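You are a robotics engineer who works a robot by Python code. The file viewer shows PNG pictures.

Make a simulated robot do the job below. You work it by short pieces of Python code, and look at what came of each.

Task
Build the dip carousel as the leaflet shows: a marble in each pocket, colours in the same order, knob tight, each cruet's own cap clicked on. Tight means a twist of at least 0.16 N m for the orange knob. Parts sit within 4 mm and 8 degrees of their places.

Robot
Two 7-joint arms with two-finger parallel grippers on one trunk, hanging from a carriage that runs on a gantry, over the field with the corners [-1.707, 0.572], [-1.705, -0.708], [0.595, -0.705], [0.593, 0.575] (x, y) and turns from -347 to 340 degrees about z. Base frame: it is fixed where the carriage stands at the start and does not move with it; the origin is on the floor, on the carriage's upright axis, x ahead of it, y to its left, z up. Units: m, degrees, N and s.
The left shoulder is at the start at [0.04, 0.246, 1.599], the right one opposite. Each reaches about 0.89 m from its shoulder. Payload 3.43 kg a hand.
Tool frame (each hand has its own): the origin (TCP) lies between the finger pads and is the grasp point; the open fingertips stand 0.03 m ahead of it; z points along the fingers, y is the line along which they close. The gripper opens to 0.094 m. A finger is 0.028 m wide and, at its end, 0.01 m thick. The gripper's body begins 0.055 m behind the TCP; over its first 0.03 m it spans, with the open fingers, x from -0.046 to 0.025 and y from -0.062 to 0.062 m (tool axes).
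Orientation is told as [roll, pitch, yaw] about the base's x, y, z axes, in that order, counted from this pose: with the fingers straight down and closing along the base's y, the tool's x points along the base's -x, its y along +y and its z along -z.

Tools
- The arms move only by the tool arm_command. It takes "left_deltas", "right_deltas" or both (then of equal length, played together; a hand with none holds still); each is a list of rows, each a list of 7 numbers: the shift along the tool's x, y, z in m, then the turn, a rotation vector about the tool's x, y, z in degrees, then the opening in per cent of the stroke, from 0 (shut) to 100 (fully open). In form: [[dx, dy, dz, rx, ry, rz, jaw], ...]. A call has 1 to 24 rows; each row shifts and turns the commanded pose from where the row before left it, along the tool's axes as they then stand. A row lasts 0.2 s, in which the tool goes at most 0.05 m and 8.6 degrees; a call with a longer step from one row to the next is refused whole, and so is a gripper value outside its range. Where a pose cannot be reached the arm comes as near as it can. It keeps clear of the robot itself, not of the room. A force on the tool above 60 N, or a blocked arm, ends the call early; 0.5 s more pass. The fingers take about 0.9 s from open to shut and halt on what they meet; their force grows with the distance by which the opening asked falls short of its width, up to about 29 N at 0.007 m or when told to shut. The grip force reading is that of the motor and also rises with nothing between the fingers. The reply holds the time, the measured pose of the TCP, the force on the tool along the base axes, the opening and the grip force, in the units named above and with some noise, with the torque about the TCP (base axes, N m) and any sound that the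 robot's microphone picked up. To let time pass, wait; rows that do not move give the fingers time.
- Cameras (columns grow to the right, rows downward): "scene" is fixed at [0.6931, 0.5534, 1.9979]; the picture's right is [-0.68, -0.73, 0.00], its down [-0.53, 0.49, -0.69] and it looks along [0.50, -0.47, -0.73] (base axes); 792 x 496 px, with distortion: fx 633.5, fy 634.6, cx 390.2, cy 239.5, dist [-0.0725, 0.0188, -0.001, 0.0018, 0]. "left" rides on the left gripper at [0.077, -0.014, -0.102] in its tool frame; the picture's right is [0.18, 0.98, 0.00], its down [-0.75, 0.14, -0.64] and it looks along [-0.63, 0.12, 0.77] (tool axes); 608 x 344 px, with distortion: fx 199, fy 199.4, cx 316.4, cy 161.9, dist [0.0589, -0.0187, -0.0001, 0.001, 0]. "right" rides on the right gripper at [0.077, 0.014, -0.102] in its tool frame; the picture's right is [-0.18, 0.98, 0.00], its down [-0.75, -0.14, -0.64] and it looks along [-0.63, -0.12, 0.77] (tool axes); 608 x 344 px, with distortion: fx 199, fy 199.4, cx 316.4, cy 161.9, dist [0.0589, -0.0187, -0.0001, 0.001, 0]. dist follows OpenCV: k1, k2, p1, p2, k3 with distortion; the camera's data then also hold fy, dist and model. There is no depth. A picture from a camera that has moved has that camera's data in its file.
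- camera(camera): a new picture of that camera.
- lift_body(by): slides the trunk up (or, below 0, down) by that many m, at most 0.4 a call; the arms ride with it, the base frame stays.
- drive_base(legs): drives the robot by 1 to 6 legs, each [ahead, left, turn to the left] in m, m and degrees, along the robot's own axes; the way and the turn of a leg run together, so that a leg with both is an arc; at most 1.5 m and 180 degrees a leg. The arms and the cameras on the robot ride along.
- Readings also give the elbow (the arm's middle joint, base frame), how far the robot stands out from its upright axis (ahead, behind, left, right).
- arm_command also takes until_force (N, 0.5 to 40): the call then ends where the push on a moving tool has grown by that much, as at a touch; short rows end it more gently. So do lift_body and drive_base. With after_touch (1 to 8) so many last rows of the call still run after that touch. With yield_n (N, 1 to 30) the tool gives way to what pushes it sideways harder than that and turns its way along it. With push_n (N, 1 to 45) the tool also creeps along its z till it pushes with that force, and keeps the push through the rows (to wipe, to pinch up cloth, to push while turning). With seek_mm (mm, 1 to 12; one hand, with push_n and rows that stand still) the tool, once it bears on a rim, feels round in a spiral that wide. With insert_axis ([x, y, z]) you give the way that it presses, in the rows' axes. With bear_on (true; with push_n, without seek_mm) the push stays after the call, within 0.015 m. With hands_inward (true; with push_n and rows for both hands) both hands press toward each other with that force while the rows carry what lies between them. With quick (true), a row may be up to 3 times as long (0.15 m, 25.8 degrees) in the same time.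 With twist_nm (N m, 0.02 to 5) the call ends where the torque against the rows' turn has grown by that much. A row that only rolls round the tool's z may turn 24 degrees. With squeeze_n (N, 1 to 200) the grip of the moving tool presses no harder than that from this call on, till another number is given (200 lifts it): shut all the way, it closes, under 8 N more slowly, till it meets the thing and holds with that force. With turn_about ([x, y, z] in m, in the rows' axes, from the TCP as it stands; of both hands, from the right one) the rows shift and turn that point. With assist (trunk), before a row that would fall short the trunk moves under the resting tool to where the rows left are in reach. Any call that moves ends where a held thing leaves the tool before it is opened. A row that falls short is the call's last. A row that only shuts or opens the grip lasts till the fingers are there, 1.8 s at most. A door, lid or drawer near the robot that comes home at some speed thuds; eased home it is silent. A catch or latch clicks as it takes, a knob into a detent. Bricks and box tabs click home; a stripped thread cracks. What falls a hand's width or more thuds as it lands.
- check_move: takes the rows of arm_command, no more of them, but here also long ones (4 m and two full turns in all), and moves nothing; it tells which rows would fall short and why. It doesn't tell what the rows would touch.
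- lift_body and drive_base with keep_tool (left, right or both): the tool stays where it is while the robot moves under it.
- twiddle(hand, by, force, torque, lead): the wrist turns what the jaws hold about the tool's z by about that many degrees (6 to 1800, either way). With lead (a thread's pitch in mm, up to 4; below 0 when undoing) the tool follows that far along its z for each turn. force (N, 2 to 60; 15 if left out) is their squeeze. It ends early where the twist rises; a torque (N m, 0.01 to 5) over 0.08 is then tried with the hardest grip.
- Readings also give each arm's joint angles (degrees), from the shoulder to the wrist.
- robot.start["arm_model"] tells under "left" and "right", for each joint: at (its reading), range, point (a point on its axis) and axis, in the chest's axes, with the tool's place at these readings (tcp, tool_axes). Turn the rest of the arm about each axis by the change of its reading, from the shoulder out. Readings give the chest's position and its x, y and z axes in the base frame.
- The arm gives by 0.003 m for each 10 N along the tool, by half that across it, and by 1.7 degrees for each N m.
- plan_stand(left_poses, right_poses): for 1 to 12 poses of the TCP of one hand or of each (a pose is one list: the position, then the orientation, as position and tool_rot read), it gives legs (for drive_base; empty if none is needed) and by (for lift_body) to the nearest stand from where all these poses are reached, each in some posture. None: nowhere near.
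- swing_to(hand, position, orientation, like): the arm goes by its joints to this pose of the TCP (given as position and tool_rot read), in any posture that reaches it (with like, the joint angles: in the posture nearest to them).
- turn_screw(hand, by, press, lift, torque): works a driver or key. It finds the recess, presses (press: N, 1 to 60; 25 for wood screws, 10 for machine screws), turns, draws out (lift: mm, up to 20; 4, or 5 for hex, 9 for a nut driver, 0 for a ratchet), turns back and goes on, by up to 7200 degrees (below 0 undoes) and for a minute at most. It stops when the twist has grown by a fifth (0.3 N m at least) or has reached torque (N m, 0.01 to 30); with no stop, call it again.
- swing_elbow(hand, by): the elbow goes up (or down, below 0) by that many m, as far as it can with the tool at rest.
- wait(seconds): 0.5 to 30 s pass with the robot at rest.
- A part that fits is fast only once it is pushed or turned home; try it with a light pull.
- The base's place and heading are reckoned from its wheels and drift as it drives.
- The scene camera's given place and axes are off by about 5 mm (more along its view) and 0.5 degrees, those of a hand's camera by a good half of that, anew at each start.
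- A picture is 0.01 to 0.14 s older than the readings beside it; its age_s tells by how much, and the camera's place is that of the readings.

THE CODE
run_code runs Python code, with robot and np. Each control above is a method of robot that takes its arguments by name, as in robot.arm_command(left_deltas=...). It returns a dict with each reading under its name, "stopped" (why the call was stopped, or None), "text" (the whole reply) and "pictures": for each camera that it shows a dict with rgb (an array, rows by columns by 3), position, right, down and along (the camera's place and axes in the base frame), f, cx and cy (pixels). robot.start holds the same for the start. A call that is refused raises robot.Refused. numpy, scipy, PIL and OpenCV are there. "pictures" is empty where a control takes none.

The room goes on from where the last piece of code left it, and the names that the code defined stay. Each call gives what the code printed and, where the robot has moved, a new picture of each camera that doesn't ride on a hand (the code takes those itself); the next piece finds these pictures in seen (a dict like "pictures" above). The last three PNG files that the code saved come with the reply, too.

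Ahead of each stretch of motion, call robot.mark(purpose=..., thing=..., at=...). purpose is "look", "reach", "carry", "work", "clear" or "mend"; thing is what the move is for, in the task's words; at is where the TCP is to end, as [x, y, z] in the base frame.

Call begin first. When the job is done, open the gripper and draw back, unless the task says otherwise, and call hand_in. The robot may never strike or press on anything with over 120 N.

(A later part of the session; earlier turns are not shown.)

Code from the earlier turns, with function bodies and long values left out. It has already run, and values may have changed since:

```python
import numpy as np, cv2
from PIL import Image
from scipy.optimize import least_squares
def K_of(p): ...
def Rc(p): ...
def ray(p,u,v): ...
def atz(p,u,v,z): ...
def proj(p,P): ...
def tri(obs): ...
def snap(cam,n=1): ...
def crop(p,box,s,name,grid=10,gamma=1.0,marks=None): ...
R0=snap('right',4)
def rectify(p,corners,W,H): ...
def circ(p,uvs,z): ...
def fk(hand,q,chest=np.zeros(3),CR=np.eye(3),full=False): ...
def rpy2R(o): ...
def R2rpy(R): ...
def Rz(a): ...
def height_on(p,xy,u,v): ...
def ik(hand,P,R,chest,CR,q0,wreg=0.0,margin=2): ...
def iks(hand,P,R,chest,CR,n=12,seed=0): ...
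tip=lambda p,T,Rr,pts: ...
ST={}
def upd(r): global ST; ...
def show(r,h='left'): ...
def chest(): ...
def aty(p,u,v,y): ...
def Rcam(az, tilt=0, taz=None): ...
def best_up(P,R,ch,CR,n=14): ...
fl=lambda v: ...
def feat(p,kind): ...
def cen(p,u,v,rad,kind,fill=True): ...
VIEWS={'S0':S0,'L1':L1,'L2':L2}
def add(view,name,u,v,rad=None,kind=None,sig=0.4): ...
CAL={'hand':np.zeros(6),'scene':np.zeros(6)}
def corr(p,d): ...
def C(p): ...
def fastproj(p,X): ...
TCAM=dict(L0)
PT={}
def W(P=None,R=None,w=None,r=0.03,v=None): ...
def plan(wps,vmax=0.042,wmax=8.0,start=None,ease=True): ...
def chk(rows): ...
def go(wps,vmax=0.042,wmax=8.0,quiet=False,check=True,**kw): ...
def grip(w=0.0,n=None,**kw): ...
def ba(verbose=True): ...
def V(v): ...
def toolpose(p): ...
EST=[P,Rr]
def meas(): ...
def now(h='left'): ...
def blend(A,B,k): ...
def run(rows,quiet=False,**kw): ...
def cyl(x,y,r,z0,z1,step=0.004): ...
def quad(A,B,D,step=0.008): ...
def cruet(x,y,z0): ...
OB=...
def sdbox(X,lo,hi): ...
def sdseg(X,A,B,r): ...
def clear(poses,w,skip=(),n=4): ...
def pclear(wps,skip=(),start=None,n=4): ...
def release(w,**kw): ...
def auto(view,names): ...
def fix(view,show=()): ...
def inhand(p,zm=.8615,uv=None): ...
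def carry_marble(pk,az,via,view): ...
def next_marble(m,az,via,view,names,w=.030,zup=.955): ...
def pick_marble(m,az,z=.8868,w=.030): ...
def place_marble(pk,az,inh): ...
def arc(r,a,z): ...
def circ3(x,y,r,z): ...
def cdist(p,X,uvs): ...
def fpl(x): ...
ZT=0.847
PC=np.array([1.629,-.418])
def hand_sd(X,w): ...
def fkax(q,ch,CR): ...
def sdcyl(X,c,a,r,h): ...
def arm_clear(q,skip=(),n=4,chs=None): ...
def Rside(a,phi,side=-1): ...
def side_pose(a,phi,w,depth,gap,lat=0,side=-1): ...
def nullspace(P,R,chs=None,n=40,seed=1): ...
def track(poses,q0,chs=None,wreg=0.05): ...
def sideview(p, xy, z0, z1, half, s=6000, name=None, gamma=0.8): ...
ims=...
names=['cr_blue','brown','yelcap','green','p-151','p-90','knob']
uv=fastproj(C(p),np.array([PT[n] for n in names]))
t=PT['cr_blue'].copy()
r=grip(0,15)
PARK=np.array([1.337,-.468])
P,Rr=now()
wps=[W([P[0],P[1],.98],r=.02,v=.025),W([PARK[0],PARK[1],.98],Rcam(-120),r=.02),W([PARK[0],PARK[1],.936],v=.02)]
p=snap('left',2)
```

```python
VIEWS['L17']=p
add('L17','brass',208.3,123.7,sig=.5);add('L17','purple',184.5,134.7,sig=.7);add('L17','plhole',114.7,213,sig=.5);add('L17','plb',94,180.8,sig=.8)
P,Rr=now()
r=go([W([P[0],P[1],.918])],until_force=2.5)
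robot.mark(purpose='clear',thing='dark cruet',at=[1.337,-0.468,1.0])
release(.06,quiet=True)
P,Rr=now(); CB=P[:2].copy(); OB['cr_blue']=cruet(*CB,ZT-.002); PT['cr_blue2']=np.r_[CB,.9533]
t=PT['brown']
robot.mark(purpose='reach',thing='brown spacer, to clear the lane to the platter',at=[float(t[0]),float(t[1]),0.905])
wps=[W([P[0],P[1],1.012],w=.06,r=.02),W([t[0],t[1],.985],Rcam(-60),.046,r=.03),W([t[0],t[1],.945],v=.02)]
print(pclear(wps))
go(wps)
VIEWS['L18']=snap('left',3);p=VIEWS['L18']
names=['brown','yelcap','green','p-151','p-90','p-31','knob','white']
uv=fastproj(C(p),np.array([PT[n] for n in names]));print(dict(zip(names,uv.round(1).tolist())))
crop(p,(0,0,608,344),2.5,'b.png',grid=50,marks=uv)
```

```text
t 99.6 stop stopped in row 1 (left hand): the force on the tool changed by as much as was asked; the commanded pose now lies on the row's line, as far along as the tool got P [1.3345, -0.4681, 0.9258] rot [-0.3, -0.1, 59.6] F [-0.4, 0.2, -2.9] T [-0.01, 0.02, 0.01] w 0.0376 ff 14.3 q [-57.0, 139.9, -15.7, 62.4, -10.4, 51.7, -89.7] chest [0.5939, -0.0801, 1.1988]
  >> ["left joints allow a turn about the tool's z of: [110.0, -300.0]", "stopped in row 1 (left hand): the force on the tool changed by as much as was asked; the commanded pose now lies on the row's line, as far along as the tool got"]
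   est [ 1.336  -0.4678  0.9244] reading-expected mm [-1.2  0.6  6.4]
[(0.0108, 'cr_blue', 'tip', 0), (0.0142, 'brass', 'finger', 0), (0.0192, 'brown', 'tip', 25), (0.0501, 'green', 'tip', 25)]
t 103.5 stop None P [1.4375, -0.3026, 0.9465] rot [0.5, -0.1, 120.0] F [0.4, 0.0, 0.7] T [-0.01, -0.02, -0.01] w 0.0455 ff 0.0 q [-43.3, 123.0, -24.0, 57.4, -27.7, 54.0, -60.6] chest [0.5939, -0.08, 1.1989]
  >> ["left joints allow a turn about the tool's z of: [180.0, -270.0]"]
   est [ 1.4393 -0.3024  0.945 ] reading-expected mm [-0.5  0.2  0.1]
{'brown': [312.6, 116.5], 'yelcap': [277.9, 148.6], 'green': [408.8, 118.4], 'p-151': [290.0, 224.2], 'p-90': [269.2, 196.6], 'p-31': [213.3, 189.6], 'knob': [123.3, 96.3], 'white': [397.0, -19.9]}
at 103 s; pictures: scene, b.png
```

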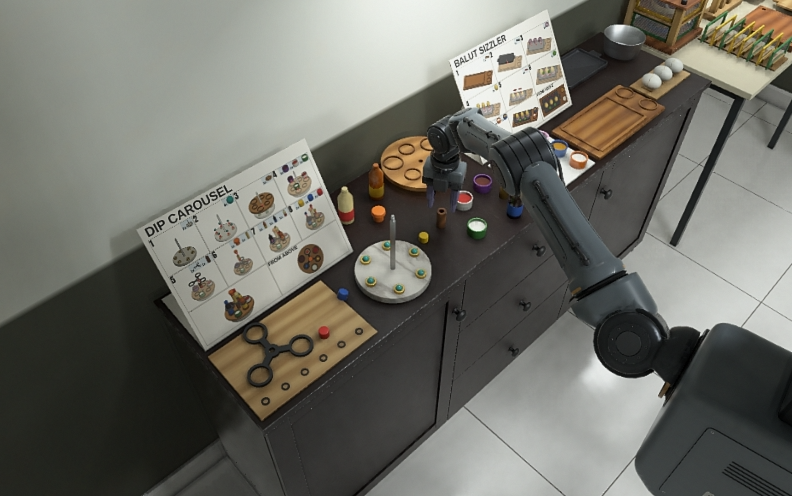

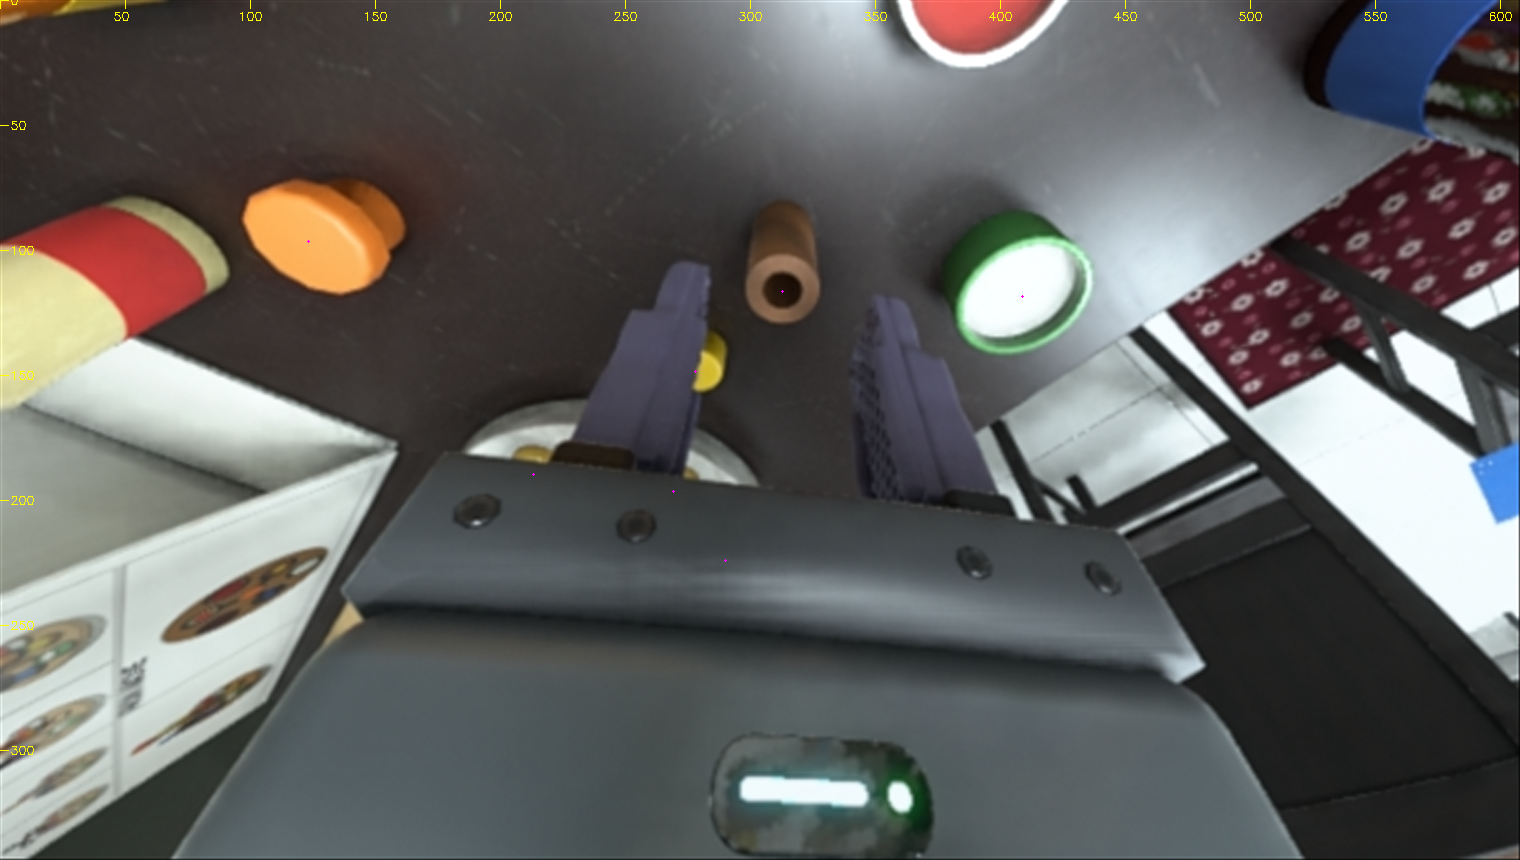

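```python
add('L18','brown',313,115.5);add('L18','green',410,117.7,sig=.7);add('L18','knob',123.5,95.5,sig=1);add('L18','leafR',159,178.5,sig=.8)
fix('L18',['brown','green','brass','purple'])
t=PT['brown'].copy()
go([W([t[0],t[1],.904],Rcam(-60),.046)],vmax=.025,quiet=True)
r=grip(0,12); assert .02<r['left_gripper_width']<.026
robot.mark(purpose='carry',thing='brown spacer, out of the lane',at=[1.492,-0.23,0.904])
P,Rr=now(); zg=meas()[0][2]
wps=[W([P[0],P[1],.925],r=.012,v=.02),W([1.492,-.23,.925],r=.012,v=.03),W([1.492,-.23,.911],v=.02)]
print(pclear(wps,skip=['brown']))
go(wps,quiet=True)
P,Rr=now(); r=go([W([P[0],P[1],P[2]-.012])],until_force=2.5); print(zg)
OB['brown']=cyl(*now()[0][:2],.0125,ZT,.897); PT['brown2']=np.r_[now()[0][:2],.896]
ch,CR=chest()
for a in(146,148):
  for (phi,dep,gap) in((14,-.008,.006),(11,.022,.001)):
    P,R=side_pose(a,phi,.07,dep,gap); print(a,phi,P,clear([(P,R)],.07,skip=['platter'],n=3))
    if a==148:
      for q in nullspace(P,R,n=24):
        el=fkax(q,ch,CR)[0][3]
        if el[2]>1.1 and q[2]<30: print('  ',q.round(0),el.round(2),arm_clear(q,n=3))
```

```text
hand [ 1.9411 -1.0081  3.3387] [ 0.1709  0.0346 -0.1831] scene [ 0.9308 -3.2934  5.3768] [ 0.4217  0.3565 -0.187 ] g [ 0.0002 -0.0003] rms 0.5446412618999668
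brown [ 1.4395 -0.3026  0.8959] [('L2', (-0.1, -0.1)), ('S0', (-0.0, -0.2)), ('L1', (0.2, 0.5)), ('L11', (-0.4, -0.1)), ('L12', (0.1, -0.0)), ('L15', (-0.2, 0.2)), ('L16', (-0.0, 0.0)), ('L18', (0.0, 0.1))]
green [ 1.361  -0.3502  0.8727] [('L11', (0.6, 0.1)), ('S0', (0.3, 0.1)), ('L1', (-0.4, 0.5)), ('L12', (-0.4, 0.1)), ('L18', (-0.3, -0.1))]
brass [ 1.3994 -0.4998  0.9159] [('L5', (-0.0, -0.0)), ('S0', (0.2, 0.3)), ('L17', (-0.1, 0.1))]
purple [ 1.4606 -0.4834  0.8724] [('L5', (0.1, 0.9)), ('S0', (0.2, 0.0)), ('L2', (0.2, -0.4)), ('L9', (-0.2, 0.5)), ('L17', (0.3, -0.3))]
tool [ 1.4384 -0.302   0.9454] [  0.37  -0.16 120.43] minus reading mm [ 0.9  0.6 -1.1]
t 106.2 stop None P [1.4377, -0.3035, 0.9066] rot [0.0, -0.1, 120.2] F [-0.7, 0.4, -0.9] T [0.02, 0.02, 0.01] w 0.0225 ff 10.8 q [-51.0, 121.0, -19.1, 55.5, -24.6, 51.6, -58.4] chest [0.5939, -0.0801, 1.1989]
  >> ["left joints allow a turn about the tool's z of: [160.0, -260.0]"]
   est [ 1.4394 -0.3029  0.9045] reading-expected mm [-0.2 -0.4  1. ]
[(0.0344, 'yelcap', 'tip', 5), (0.0458, 'knob', 'tip', 5), (0.0498, 'base', 'tip', 5), (0.0538, 'white', 'tip', 0)]
t 109.0 stop stopped in row 1 (left hand): the force on the tool changed by as much as was asked; the commanded pose now lies on the row's line, as far along as the tool got P [1.4938, -0.2299, 0.9056] rot [0.0, -0.1, 120.2] F [0.4, 0.7, 0.3] T [0.02, 0.0, -0.02] w 0.0224 ff 11.0 q [-58.4, 114.1, -20.9, 41.2, -17.2, 60.3, -61.3] chest [0.594, -0.0801, 1.1988]
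  >> ["left joints allow a turn about the tool's z of: [150.0, -250.0]", "stopped in row 1 (left hand): the force on the tool changed by as much as was asked; the commanded pose now lies on the row's line, as far along as the tool got"]
   est [ 1.4953 -0.2296  0.9042] reading-expected mm [2.6 0.6 5.1]
0.9066
146 14 [ 1.512  -0.3391  0.9049] [(0.0187, 'yelcap', 'body', 0), (0.0231, 'brown', 'body', 0), (0.0389, 'green', 'body', 0)]
146 11 [ 1.5351 -0.3547  0.8988] [(0.0164, 'yelcap', 'body', 0), (0.0231, 'brown', 'body', 0), (0.0291, 'white', 'body', 0)]
148 14 [ 1.5094 -0.3432  0.9049] [(0.0187, 'yelcap', 'body', 0), (0.0304, 'green', 'body', 0), (0.0306, 'brown', 'body', 0)]
   [ -53.   79.   17.   75.   20.  -27. -170.] [ 1.17 -0.    1.14] [(0.0486, 'base', 'j6'), (0.0496, 'marbles', 'j6'), (0.0559, 'yelcap', 'j6')]
   [  93.   94. -140.   75.   23.  -30. -158.] [ 1.18 -0.03  1.17] [(0.0502, 'marbles', 'j6'), (0.0537, 'base', 'j6'), (0.0543, 'post', 'j5')]
   [  74.   93. -123.   75.   23.  -31. -157.] [ 1.18 -0.03  1.18] [(0.0507, 'marbles', 'j6'), (0.0533, 'post', 'j5'), (0.0545, 'base', 'j6')]
   [  10.   93.  -62.   75.   24.  -32. -152.] [ 1.18 -0.04  1.19] [(0.0516, 'post', 'j5'), (0.0522, 'marbles', 'j6'), (0.0554, 'yelcap', 'j6')]
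   [ -10.   94.  -45.   75.   24.  -32. -150.] [ 1.18 -0.05  1.2 ] [(0.051, 'post', 'j5'), (0.0531, 'marbles', 'j6'), (0.0554, 'yelcap', 'j6')]
   [ -18.   95.  -38.   75.   24.  -33. -149.] [ 1.18 -0.05  1.2 ] [(0.0507, 'post', 'j5'), (0.0537, 'marbles', 'j6'), (0.0554, 'yelcap', 'j6')]
   [ -64.  122.  -31.   75.   22.  -47. -101.] [ 1.16 -0.2   1.25] [(0.0458, 'base', 'j6'), (0.0513, 'marbles', 'j6'), (0.0604, 'yelcap', 'j6')]
148 11 [ 1.533  -0.358   0.8988] [(0.0161, 'yelcap', 'body', 0), (0.023, 'white', 'body', 0), (0.0306, 'brown', 'body', 0)]
   [ -21.   79.  -14.   65.   23.  -23. -170.] [ 1.17 -0.03  1.12] [(0.0324, 'yelcap', 'j6'), (0.0395, 'base', 'j6'), (0.0423, 'marbles', 'j6')]
   [  -9.   84.  -35.   65.   24.  -26. -162.] [ 1.18 -0.05  1.14] [(0.0332, 'yelcap', 'j6'), (0.0423, 'marbles', 'j6'), (0.0429, 'base', 'j6')]
   [  -2.   85.  -44.   65.   25.  -27. -159.] [ 1.18 -0.05  1.15] [(0.0335, 'yelcap', 'j6'), (0.0424, 'marbles', 'j6'), (0.0441, 'base', 'j6')]
   [  11.   86.  -58.   65.   25.  -28. -157.] [ 1.18 -0.05  1.15] [(0.0337, 'yelcap', 'j6'), (0.0427, 'marbles', 'j6'), (0.0454, 'base', 'j6')]
   [  18.   86.  -67.   65.   25.  -28. -156.] [ 1.18 -0.06  1.15] [(0.0338, 'yelcap', 'j6'), (0.043, 'marbles', 'j6'), (0.046, 'base', 'j6')]
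   [  79.   86. -134.   65.   26.  -30. -149.] [ 1.18 -0.07  1.17] [(0.0342, 'yelcap', 'j6'), (0.0455, 'marbles', 'j6'), (0.049, 'base', 'j6')]
at 109 s; pictures: scene
```

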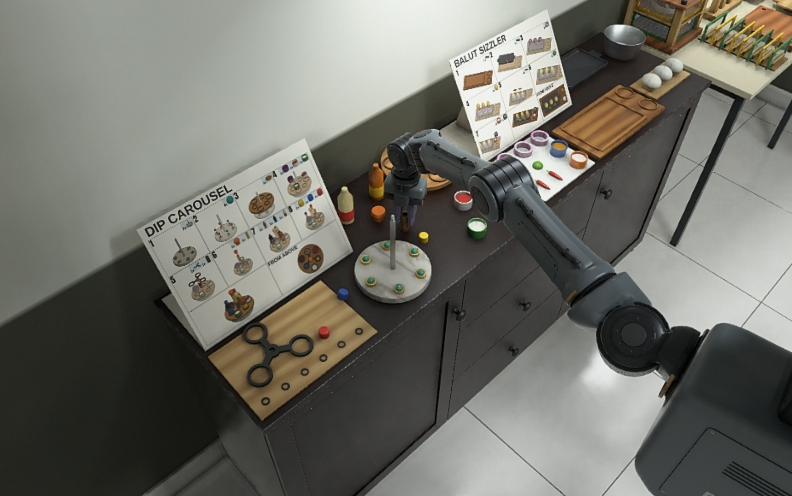

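```python
def simarm(wps,skip=(),start=None,q0=None,chs=None):
    rows,ps=plan(wps,0.025,6,start=start); tr=track(ps,q0 if q0 is not None else ST['left_joint angles'],chs)
    best=min((arm_clear(q,skip,1,chs)[0]+(i,) for i,(q,e,a) in enumerate(tr)))
    print('arm',best,'max err',round(max(t[1] for t in tr),1),'end q',tr[-1][0].round(0)); return tr
robot.mark(purpose='clear',thing='brown spacer',at=[1.495,-0.23,0.96])
release(.044,quiet=True)
P,Rr=now()
AZ=147
Pp,Rp=side_pose(AZ,14,.07,-.010,.012)
robot.mark(purpose='reach',thing='platter',at=fl(side_pose(AZ,11,.07,.022,.001)[0]))
wps=[W([P[0],P[1],.965],w=.048,r=.02),W([1.505,-.315,.975],Rside(AZ,35),.07,r=.04),W(Pp+[-.004,.003,.025],Rside(AZ,17),r=.01),W(Pp,Rp,v=.02)]
print(pclear(wps,n=6)); tr=simarm(wps)
rows,_=plan(wps); print(len(rows),chk(rows))
```

```text
[(0.0097, 'brown', 'tip', 0), (0.0101, 'platter', 'tip', 32), (0.0204, 'yelcap', 'tip', 0), (0.0206, 'knob', 'tip', 0), (0.0366, 'green', 'body', 32), (0.0381, 'white', 'finger', 32)]
arm (0.0512, 'post', 'j5', 21) max err 0.0 end q [ -47.  108.  -28.   75.   27.  -39. -128.]
17 every row is in reach
at 110 s; pictures: scene
```

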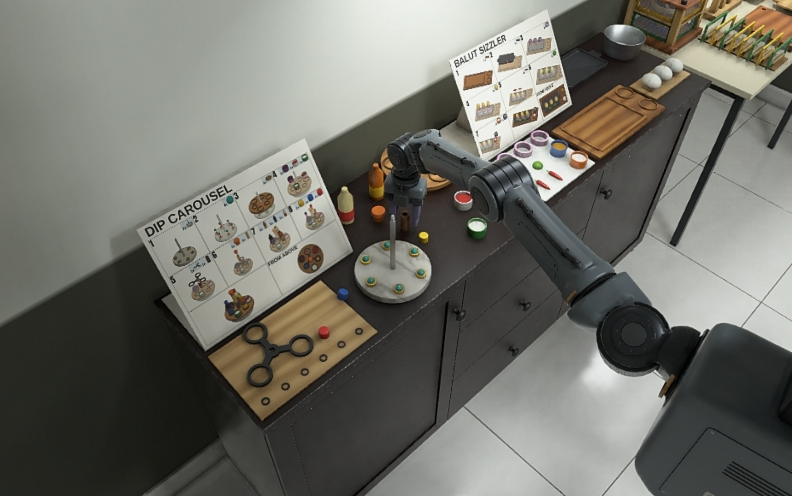

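```python
r=run(rows)
print(arm_clear(r['left_joint angles']))
VIEWS['L19']=snap('left',4);p=VIEWS['L19']
names=['brown2','cr_yel','cr_red','knob','plhole','plA','leafR','white','purple']
uv=fastproj(C(p),np.array([PT[n] for n in names]));print(dict(zip(names,uv.round(1).tolist())))
mk=np.vstack([uv,fastproj(C(p),circ3(*PC,.1105,.8745)[::6]),fastproj(C(p),circ3(*PC,.1105,.8624)[::6])])
b=crop(p,(0,0,608,344),2.5,None,grid=50,marks=mk,gamma=.7); Image.fromarray(b).save('b.png')
crop(p,(200,0,440,220),6,'a.png',grid=10,marks=mk,gamma=.6)
```

```text
t 113.9 stop None P [1.5057, -0.3413, 0.9118] rot [-75.9, 0.3, 56.6] F [-0.4, 0.0, 0.3] T [-0.01, -0.02, -0.02] w 0.0704 ff 0.1 q [-42.6, 105.8, -29.1, 76.0, 27.4, -37.4, -132.2] chest [0.5939, -0.0801, 1.1988]
  >> ["left joints allow a turn about the tool's z of: [70.0, -320.0]"]
   est [ 1.5085 -0.3404  0.9107] reading-expected mm [-1.8 -0.9 -0.5]
[(0.0495, 'post', 'j5'), (0.057, 'base', 'j6'), (0.0611, 'marbles', 'j6'), (0.0617, 'yelcap', 'j6')]
{'brown2': [335.1, 325.6], 'cr_yel': [247.3, 214.5], 'cr_red': [247.7, 312.2], 'knob': [327.6, 280.6], 'plhole': [313.2, 79.3], 'plA': [336.9, 64.8], 'leafR': [365.6, 434.6], 'white': [455.5, 13.0], 'purple': [444.3, -191.4]}
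at 114 s; pictures: scene, b.png, a.png
```

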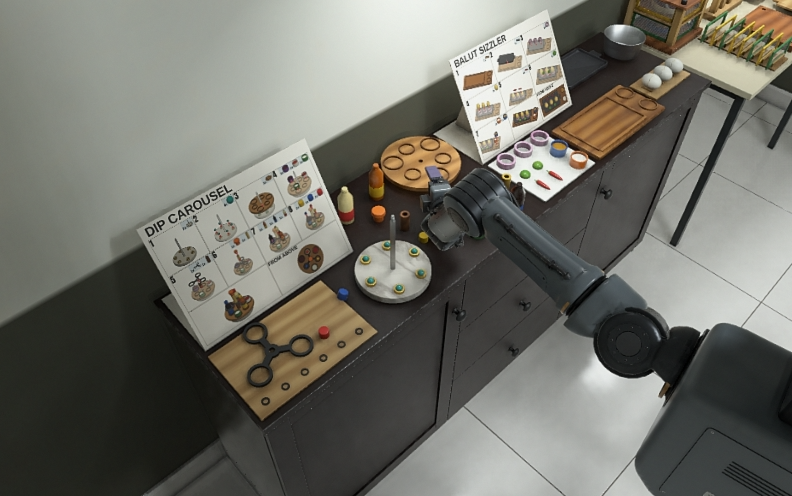

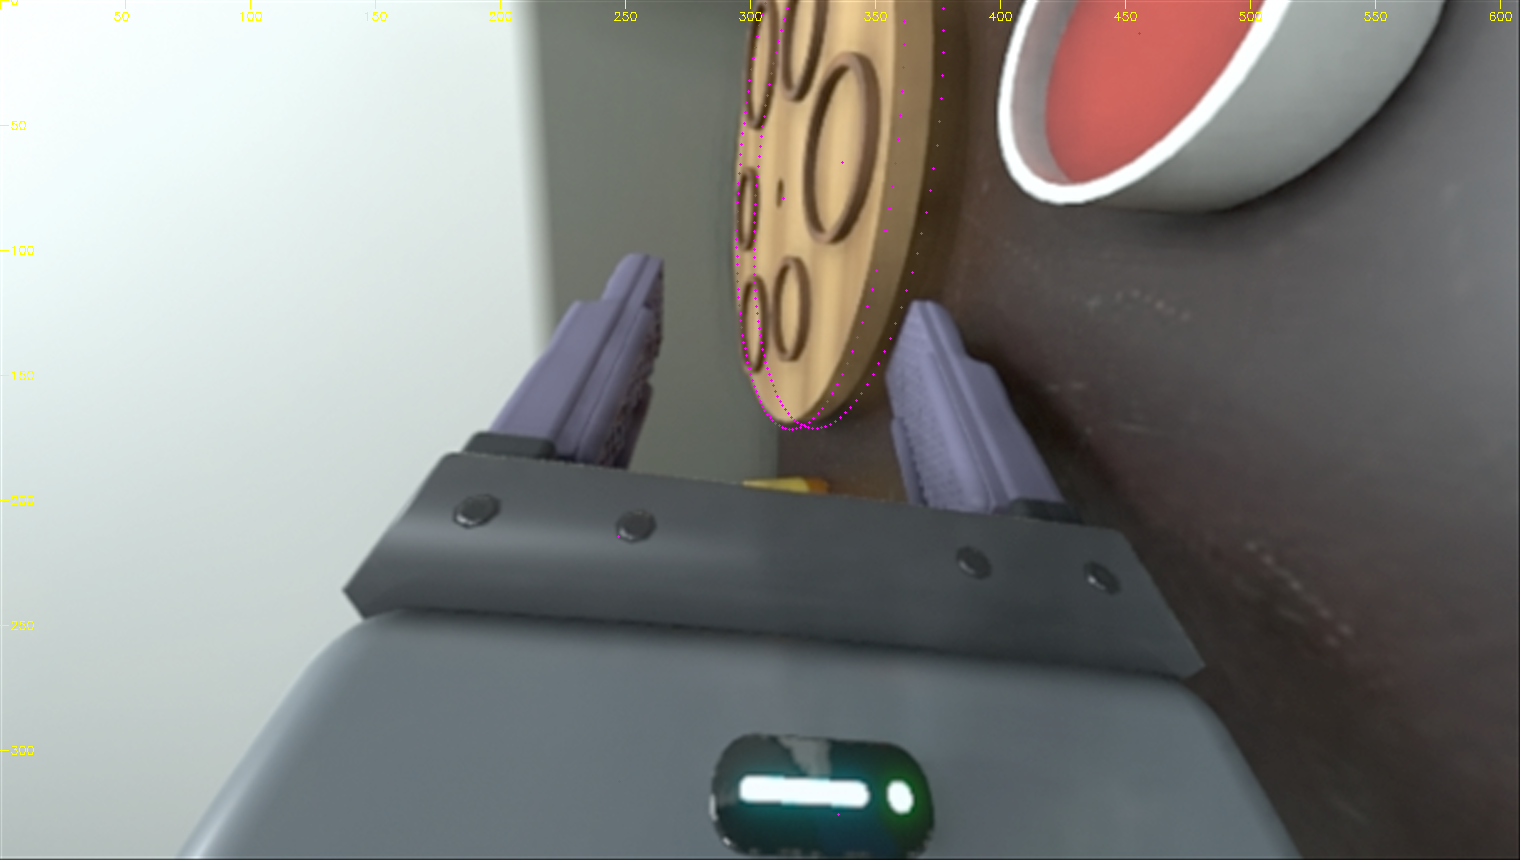

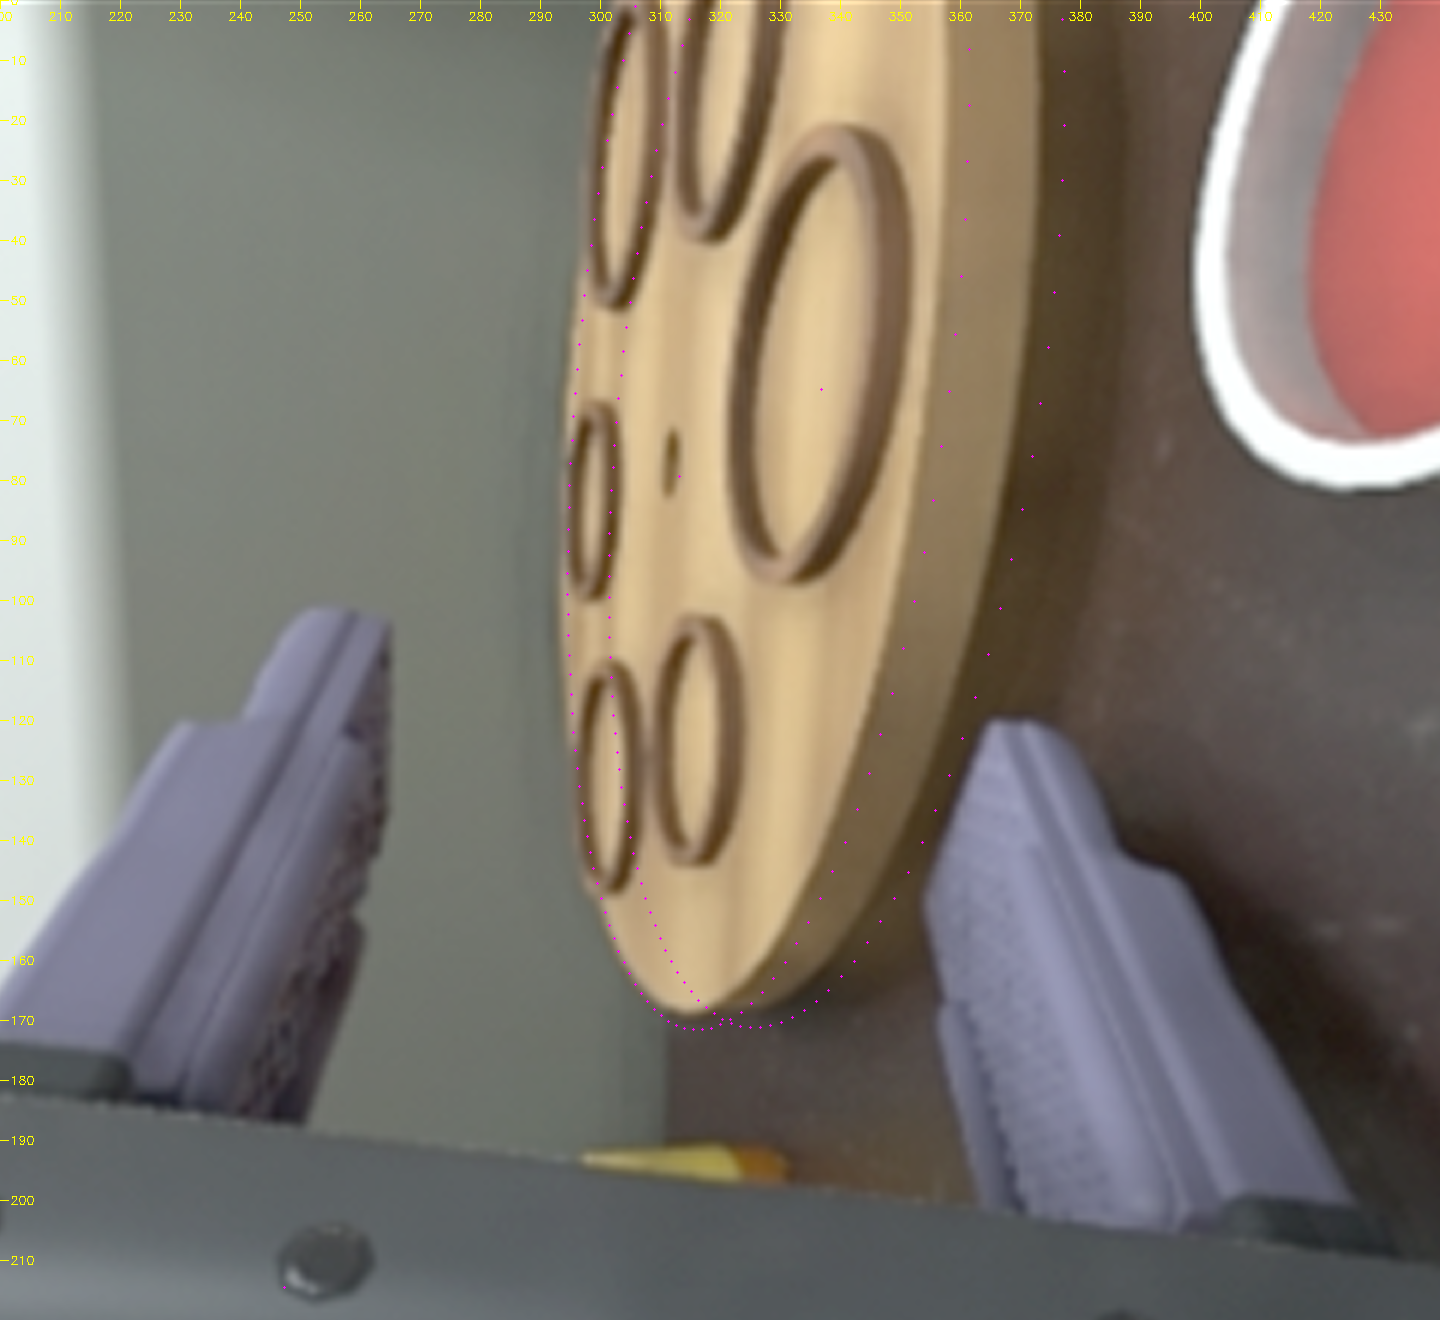

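```python
p=C(VIEWS['L19'])
top=[(357.5,10),(357,45),(353,80),(347,112),(338,142),(327,162),(315,168.5),(303,159),(295.5,130),(293.2,95),(295.5,55)]
bot=[(373,10),(372,45),(367.5,80),(360,115),(351,142),(338,161)]
def f(x):
    q=corr(p,np.r_[0,0,0,x[5:8]])
    return np.r_[cdist(q,circ3(*x[:2],x[3],x[2]),top),cdist(q,circ3(*x[:2],x[3],x[2]-x[4]),bot),(fastproj(q,x[:3])[0]-(311.8,77))*2,(x[3]-.1102)/.0008,x[5:8]/np.radians(.3)]
s=least_squares(f,[*PC,.8745,.1105,.012,0,0,0],x_scale=1e-3);print(s.x,s.fun.round(1))
PV=s.x.copy()
P,Rr=toolpose(corr(p,np.r_[0,0,0,PV[5:8]])); print('tool',P,R2rpy(Rr))
tip=P+Rr@np.array([0,.0352,.03]); print('lower tip inner',tip,'radial',np.linalg.norm(tip[:2]-PV[:2]),'below underside',PV[2]-PV[4]-tip[2], 'centre in tool',Rr.T@(PV[:3]-P))
tc=corr(TCAM,CAL['hand'])
for nm,uv in [('tip inner',(365.5,120)),('tip outer a',(374,120.3)),('tip outer b',(380,127)),('step in',(386,142)),('step out',(397,147.5)),('root out',(425,199))]:
    d=ray(tc,*uv);o=tc['position']; X=o+d*(.014-o[0])/d[0]; print(nm,X,'thick',X[1]-.0352)
```

```text
[ 1.6306 -0.4197  0.8754  0.1102  0.0118  0.0018  0.0007 -0.0056] [-0.8 -0.1  0.   0.4  0.8  0.5 -0.8  0.3  0.3  0.4 -0.1 -0.8 -0.4 -0.3  0.4  1.4  0.2 -0.2  0.6 -0.   0.3  0.1 -1.1]
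tool [ 1.5069 -0.3403  0.9097] [-75.6309   0.1927  56.8111]
lower tip inner [ 1.5238 -0.3515  0.8681] radial 0.12671518395362633 below underside -0.004539237896975301 centre in tool [-0.0013 -0.0033  0.1509]
tip inner [0.014  0.0352 0.0302] thick 2.033882370411355e-05
tip outer a [0.014  0.042  0.0319] thick 0.006752677858527879
tip outer b [0.014  0.0443 0.0231] thick 0.00905628916370356
step in [0.014  0.0434 0.0046] thick 0.008231265421497325
step out [0.014  0.0492 0.0001] thick 0.013952796156348084
root out [ 0.014   0.0493 -0.0394] thick 0.014140194669900984
at 114 s; pictures: none, as the robot has not moved
```

```python
EST[:]=[P,Rr]
def grip_pose(depth,ztip,a=145,phi=10,w=.0704,lat=.003):
    R=Rside(a,phi); u=np.array([np.cos(np.radians(a)),np.sin(np.radians(a))]); n=np.array([u[1],-u[0]])
    tip=np.r_[PV[:2]+u*(.1102-depth)+n*lat,ztip]; return tip-R@np.array([0,w/2,.03]),R
P1,R1=grip_pose(-.006,.8588);P2,R2=grip_pose(.031,.8585)
print(clear([(P1,R1),(P2,R2)],.07,n=5)); tr=simarm([W(P1,R1),W(P2,R2)])
r=go([W(P1,R1,.07)],until_force=3)
def plfit(p,top,bot,hole=None,x0=None):
    def f(x): return np.r_[cdist(p,circ3(*x[:2],.1102,x[2]),top),cdist(p,circ3(*x[:2],.1102,x[2]-.0118),bot),(fastproj(p,x[:3])[0]-hole)*2 if hole else []]
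    s=least_squares(f,PV[:3] if x0 is None else x0,x_scale=1e-3); return s.x,s.fun.round(1)
VIEWS['L20']=snap('left',4);p=C(VIEWS['L20'])
mk=np.vstack([fastproj(p,circ3(*PV[:2],.1102,PV[2])[::6]),fastproj(p,circ3(*PV[:2],.1102,PV[2]-.0118)[::6]),fastproj(p,PV[:3])])
crop(VIEWS['L20'],(240,0,440,220),6,'a.png',grid=10,marks=mk,gamma=.55)
print(toolpose(p)[0],P1)
```

```text
[(-0.0026, 'platter', 'finger', 1), (0.0063, 'yelcap', 'body', 0), (0.0168, 'brown', 'body', 1), (0.0323, 'white', 'body', 1), (0.0366, 'green', 'cam', 0)]
arm (0.0294, 'yelcap', 'j6', 1) max err 10.8 end q [ -65.  103.   -6.   63.   26.  -31. -131.]
t 115.3 stop stopped in row 1 (left hand): the force on the tool changed by as much as was asked; the commanded pose now lies on the row's line, as far along as the tool got P [1.5175, -0.3375, 0.8999] rot [-80.4, -0.2, 55.0] F [0.3, 1.2, 0.9] T [0.02, -0.03, 0.05] w 0.0702 ff 0.0 q [-59.8, 100.0, -10.9, 68.8, 34.8, -35.8, -139.6] chest [0.5943, -0.0808, 1.1968]
  >> ["left joints allow a turn about the tool's z of: [50.0, -320.0]", "stopped in row 1 (left hand): the force on the tool changed by as much as was asked; the commanded pose now lies on the row's line, as far along as the tool got"]
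   est [ 1.519  -0.3372  0.8985] reading-expected mm [ 1.1 -0.  -0.2]
[ 1.5185 -0.3379  0.899 ] [ 1.5179 -0.3372  0.8987]
at 115 s; pictures: scene, a.png
```

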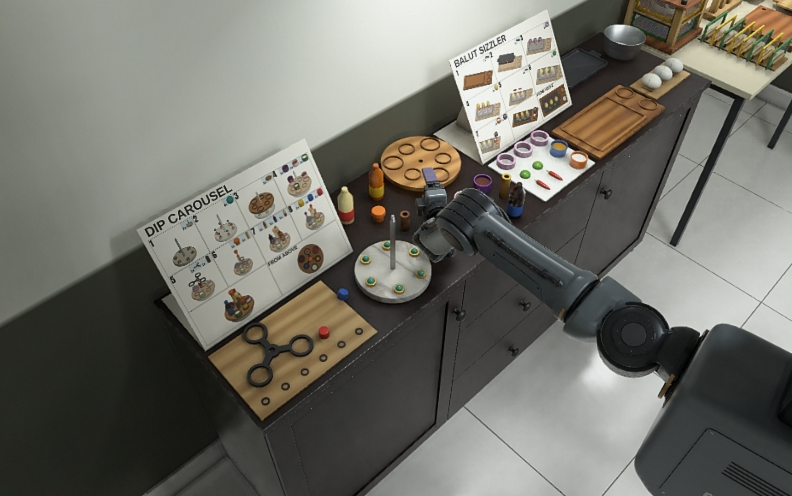

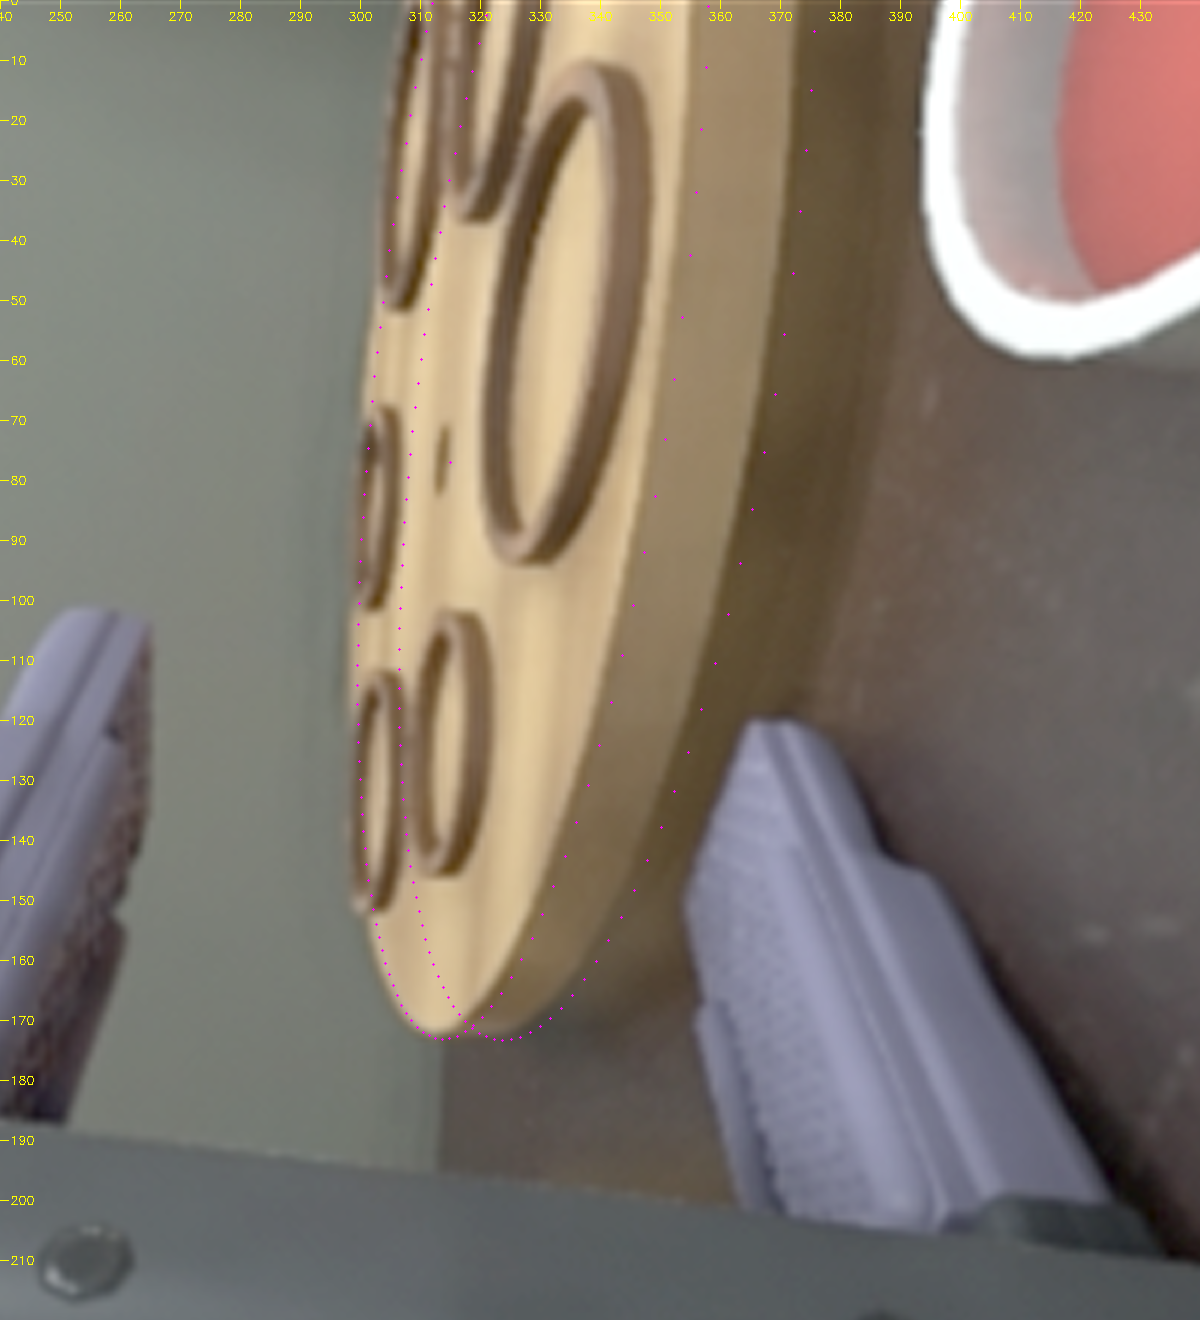

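```python
top=[(355,10),(353,35),(350,65),(346,95),(340.5,120),(332,146),(322,165),(313,172.3),(303.5,160),(298.2,120),(299.5,80)]
bot=[(372.3,10),(371,35),(367,65),(361,95),(354,120),(345,146),(334,165)]
x,res=plfit(p,top,bot,(313.7,76.5)); print(x,res)
P,Rr=toolpose(p); tip=P+Rr@np.array([0,.0351,.03]); print('tip',tip,'radial',np.linalg.norm(tip[:2]-x[:2]),'below underside',x[2]-.0118-tip[2],'centre in tool',Rr.T@(x-P),R2rpy(Rr))
PV[:3]=x; EST[:]=[P,Rr]
P2,R2=grip_pose(.031,tip[2]+.001)
rows,_=plan([W(P2,R2,.07)],vmax=.012); print(rows); print(chk(rows))
for dz in(0,-.03,-.05):
    ch,CR=chest(); tr=simarm([W(P2,R2)],chs=(ch+[0,0,dz],CR))
```

```text
[ 1.6313 -0.4202  0.8766] [-0.4 -0.5  0.2  1.3  1.4  0.9 -0.  -0.3 -0.2  0.7  0.6 -0.9 -0.1  0.  -0.  -0.3  0.1 -0.1  0.5  0.4]
tip [ 1.5379 -0.3516  0.8594] radial 0.11592369042767685 below underside 0.0053812673929265475 centre in tool [ 0.0028 -0.0012  0.1414] [-80.3796   0.0895  55.0388]
[[-3.7532361581422985e-05, -0.0011124719059854074, 0.005436546870896172, -0.05694626065826181, 0.0034449935631114446, 0.014216699605081744, 74.46808510638299], [-6.355985579478675e-05, -0.0018631089155976264, 0.009059060383583858, -0.0949104344304602, 0.005741655938504186, 0.023694499341804415, 74.46808510638299], [-6.524109634521557e-05, -0.001878086044503865, 0.009055955285272446, -0.09491043443044937, 0.005741655938506896, 0.023694499341806362, 74.46808510638299], [-6.692821701663336e-05, -0.0018930573126426555, 0.00905282521342836, -0.09491043443044797, 0.005741655938489453, 0.02369449934181616, 74.46808510638299], [-2.7448485149746032e-05, -0.0007632090704887172, 0.003619868070882907, -0.03796417377217352, 0.0022966623754101245, 0.009477799736721401, 74.46808510638299]]
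left hand would fall short: row 3, 4 (row 3: joint 1 at its end (1 is at the shoulder); short by 0.009 m and 0.0 degrees; another posture of the arm reaches the last pose; with assist the robot looks for a place from which the rows are in reach)
arm (0.029, 'yelcap', 'j6', 0) max err 9.2 end q [ -65.  103.   -6.   63.   27.  -31. -131.]
arm (0.0203, 'yelcap', 'j6', 1) max err 0.0 end q [ -59.  104.  -12.   63.   29.  -32. -131.]
arm (0.02, 'yelcap', 'j6', 1) max err 0.1 end q [ -49.  106.  -22.   66.   28.  -32. -129.]
at 115 s; pictures: scene
```

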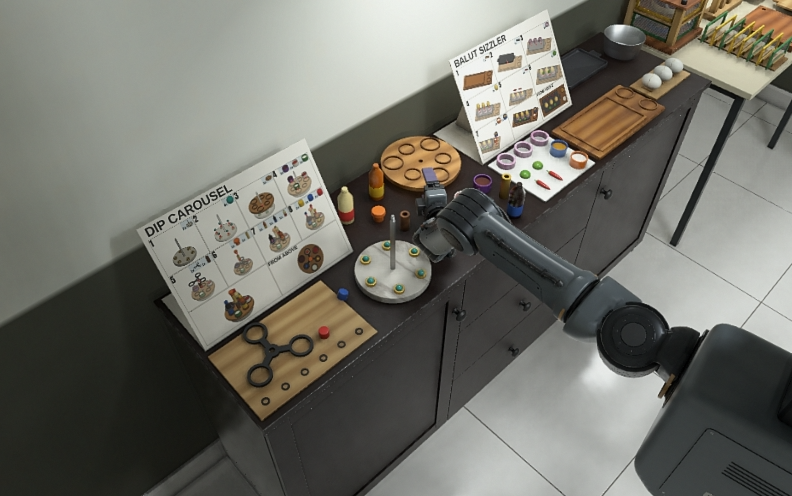

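```python
for v,uvs in [('L6',[(107,102),(127,146),(147,189),(28,93),(60,7)]),('L7',[(101,68),(122,122),(146,171),(15,58)]),('L11',[(549,168),(508,185)])]:
    print(v,[atz(V(v),*uv,0).round(2) for uv in uvs])
for z in(.8,.85,.9,.95,1.0): print(z,[atz(R0,*uv,z)[:2].round(3) for uv in[(165,96),(187,92),(147,70),(490,14),(528,6)]])
pr=snap('right',2)
crop(pr,(0,0,608,344),2,'a.png',grid=50,gamma=.6)
crop(VIEWS['L6'],(0,0,200,344),4,'b.png',grid=20,gamma=.45)
S=snap('scene',2);crop(S,(560,260,792,496),4,'c.png',grid=20,gamma=.6)
```

```text
L6 [array([ 0.43, -0.41,  0.  ]), array([ 0.41, -0.7 ,  0.  ]), array([ 0.39, -1.09,  0.  ]), array([ 0.06, -0.43,  0.  ]), array([ 0.43, -0.01,  0.  ])]
L7 [array([ 0.45, -0.41,  0.  ]), array([ 0.42, -0.7 ,  0.  ]), array([ 0.41, -1.08,  0.  ]), array([ 0.07, -0.42,  0.  ])]
L11 [array([ 0.11, -1.31,  0.  ]), array([ 0.01, -1.1 ,  0.  ])]
0.8 [array([ 0.479, -0.538]), array([ 0.479, -0.489]), array([ 0.429, -0.537]), array([0.456, 0.069]), array([0.456, 0.123])]
0.85 [array([ 0.466, -0.496]), array([ 0.466, -0.454]), array([ 0.422, -0.496]), array([0.446, 0.036]), array([0.446, 0.084])]
0.9 [array([ 0.453, -0.455]), array([ 0.453, -0.418]), array([ 0.415, -0.455]), array([0.435, 0.003]), array([0.436, 0.045])]
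0.95 [array([ 0.44 , -0.414]), array([ 0.44 , -0.383]), array([ 0.408, -0.414]), array([ 0.425, -0.029]), array([0.425, 0.005])]
1.0 [array([ 0.427, -0.373]), array([ 0.427, -0.348]), array([ 0.401, -0.373]), array([ 0.415, -0.062]), array([ 0.415, -0.034])]
at 115 s; pictures: a.png, b.png, c.png
```

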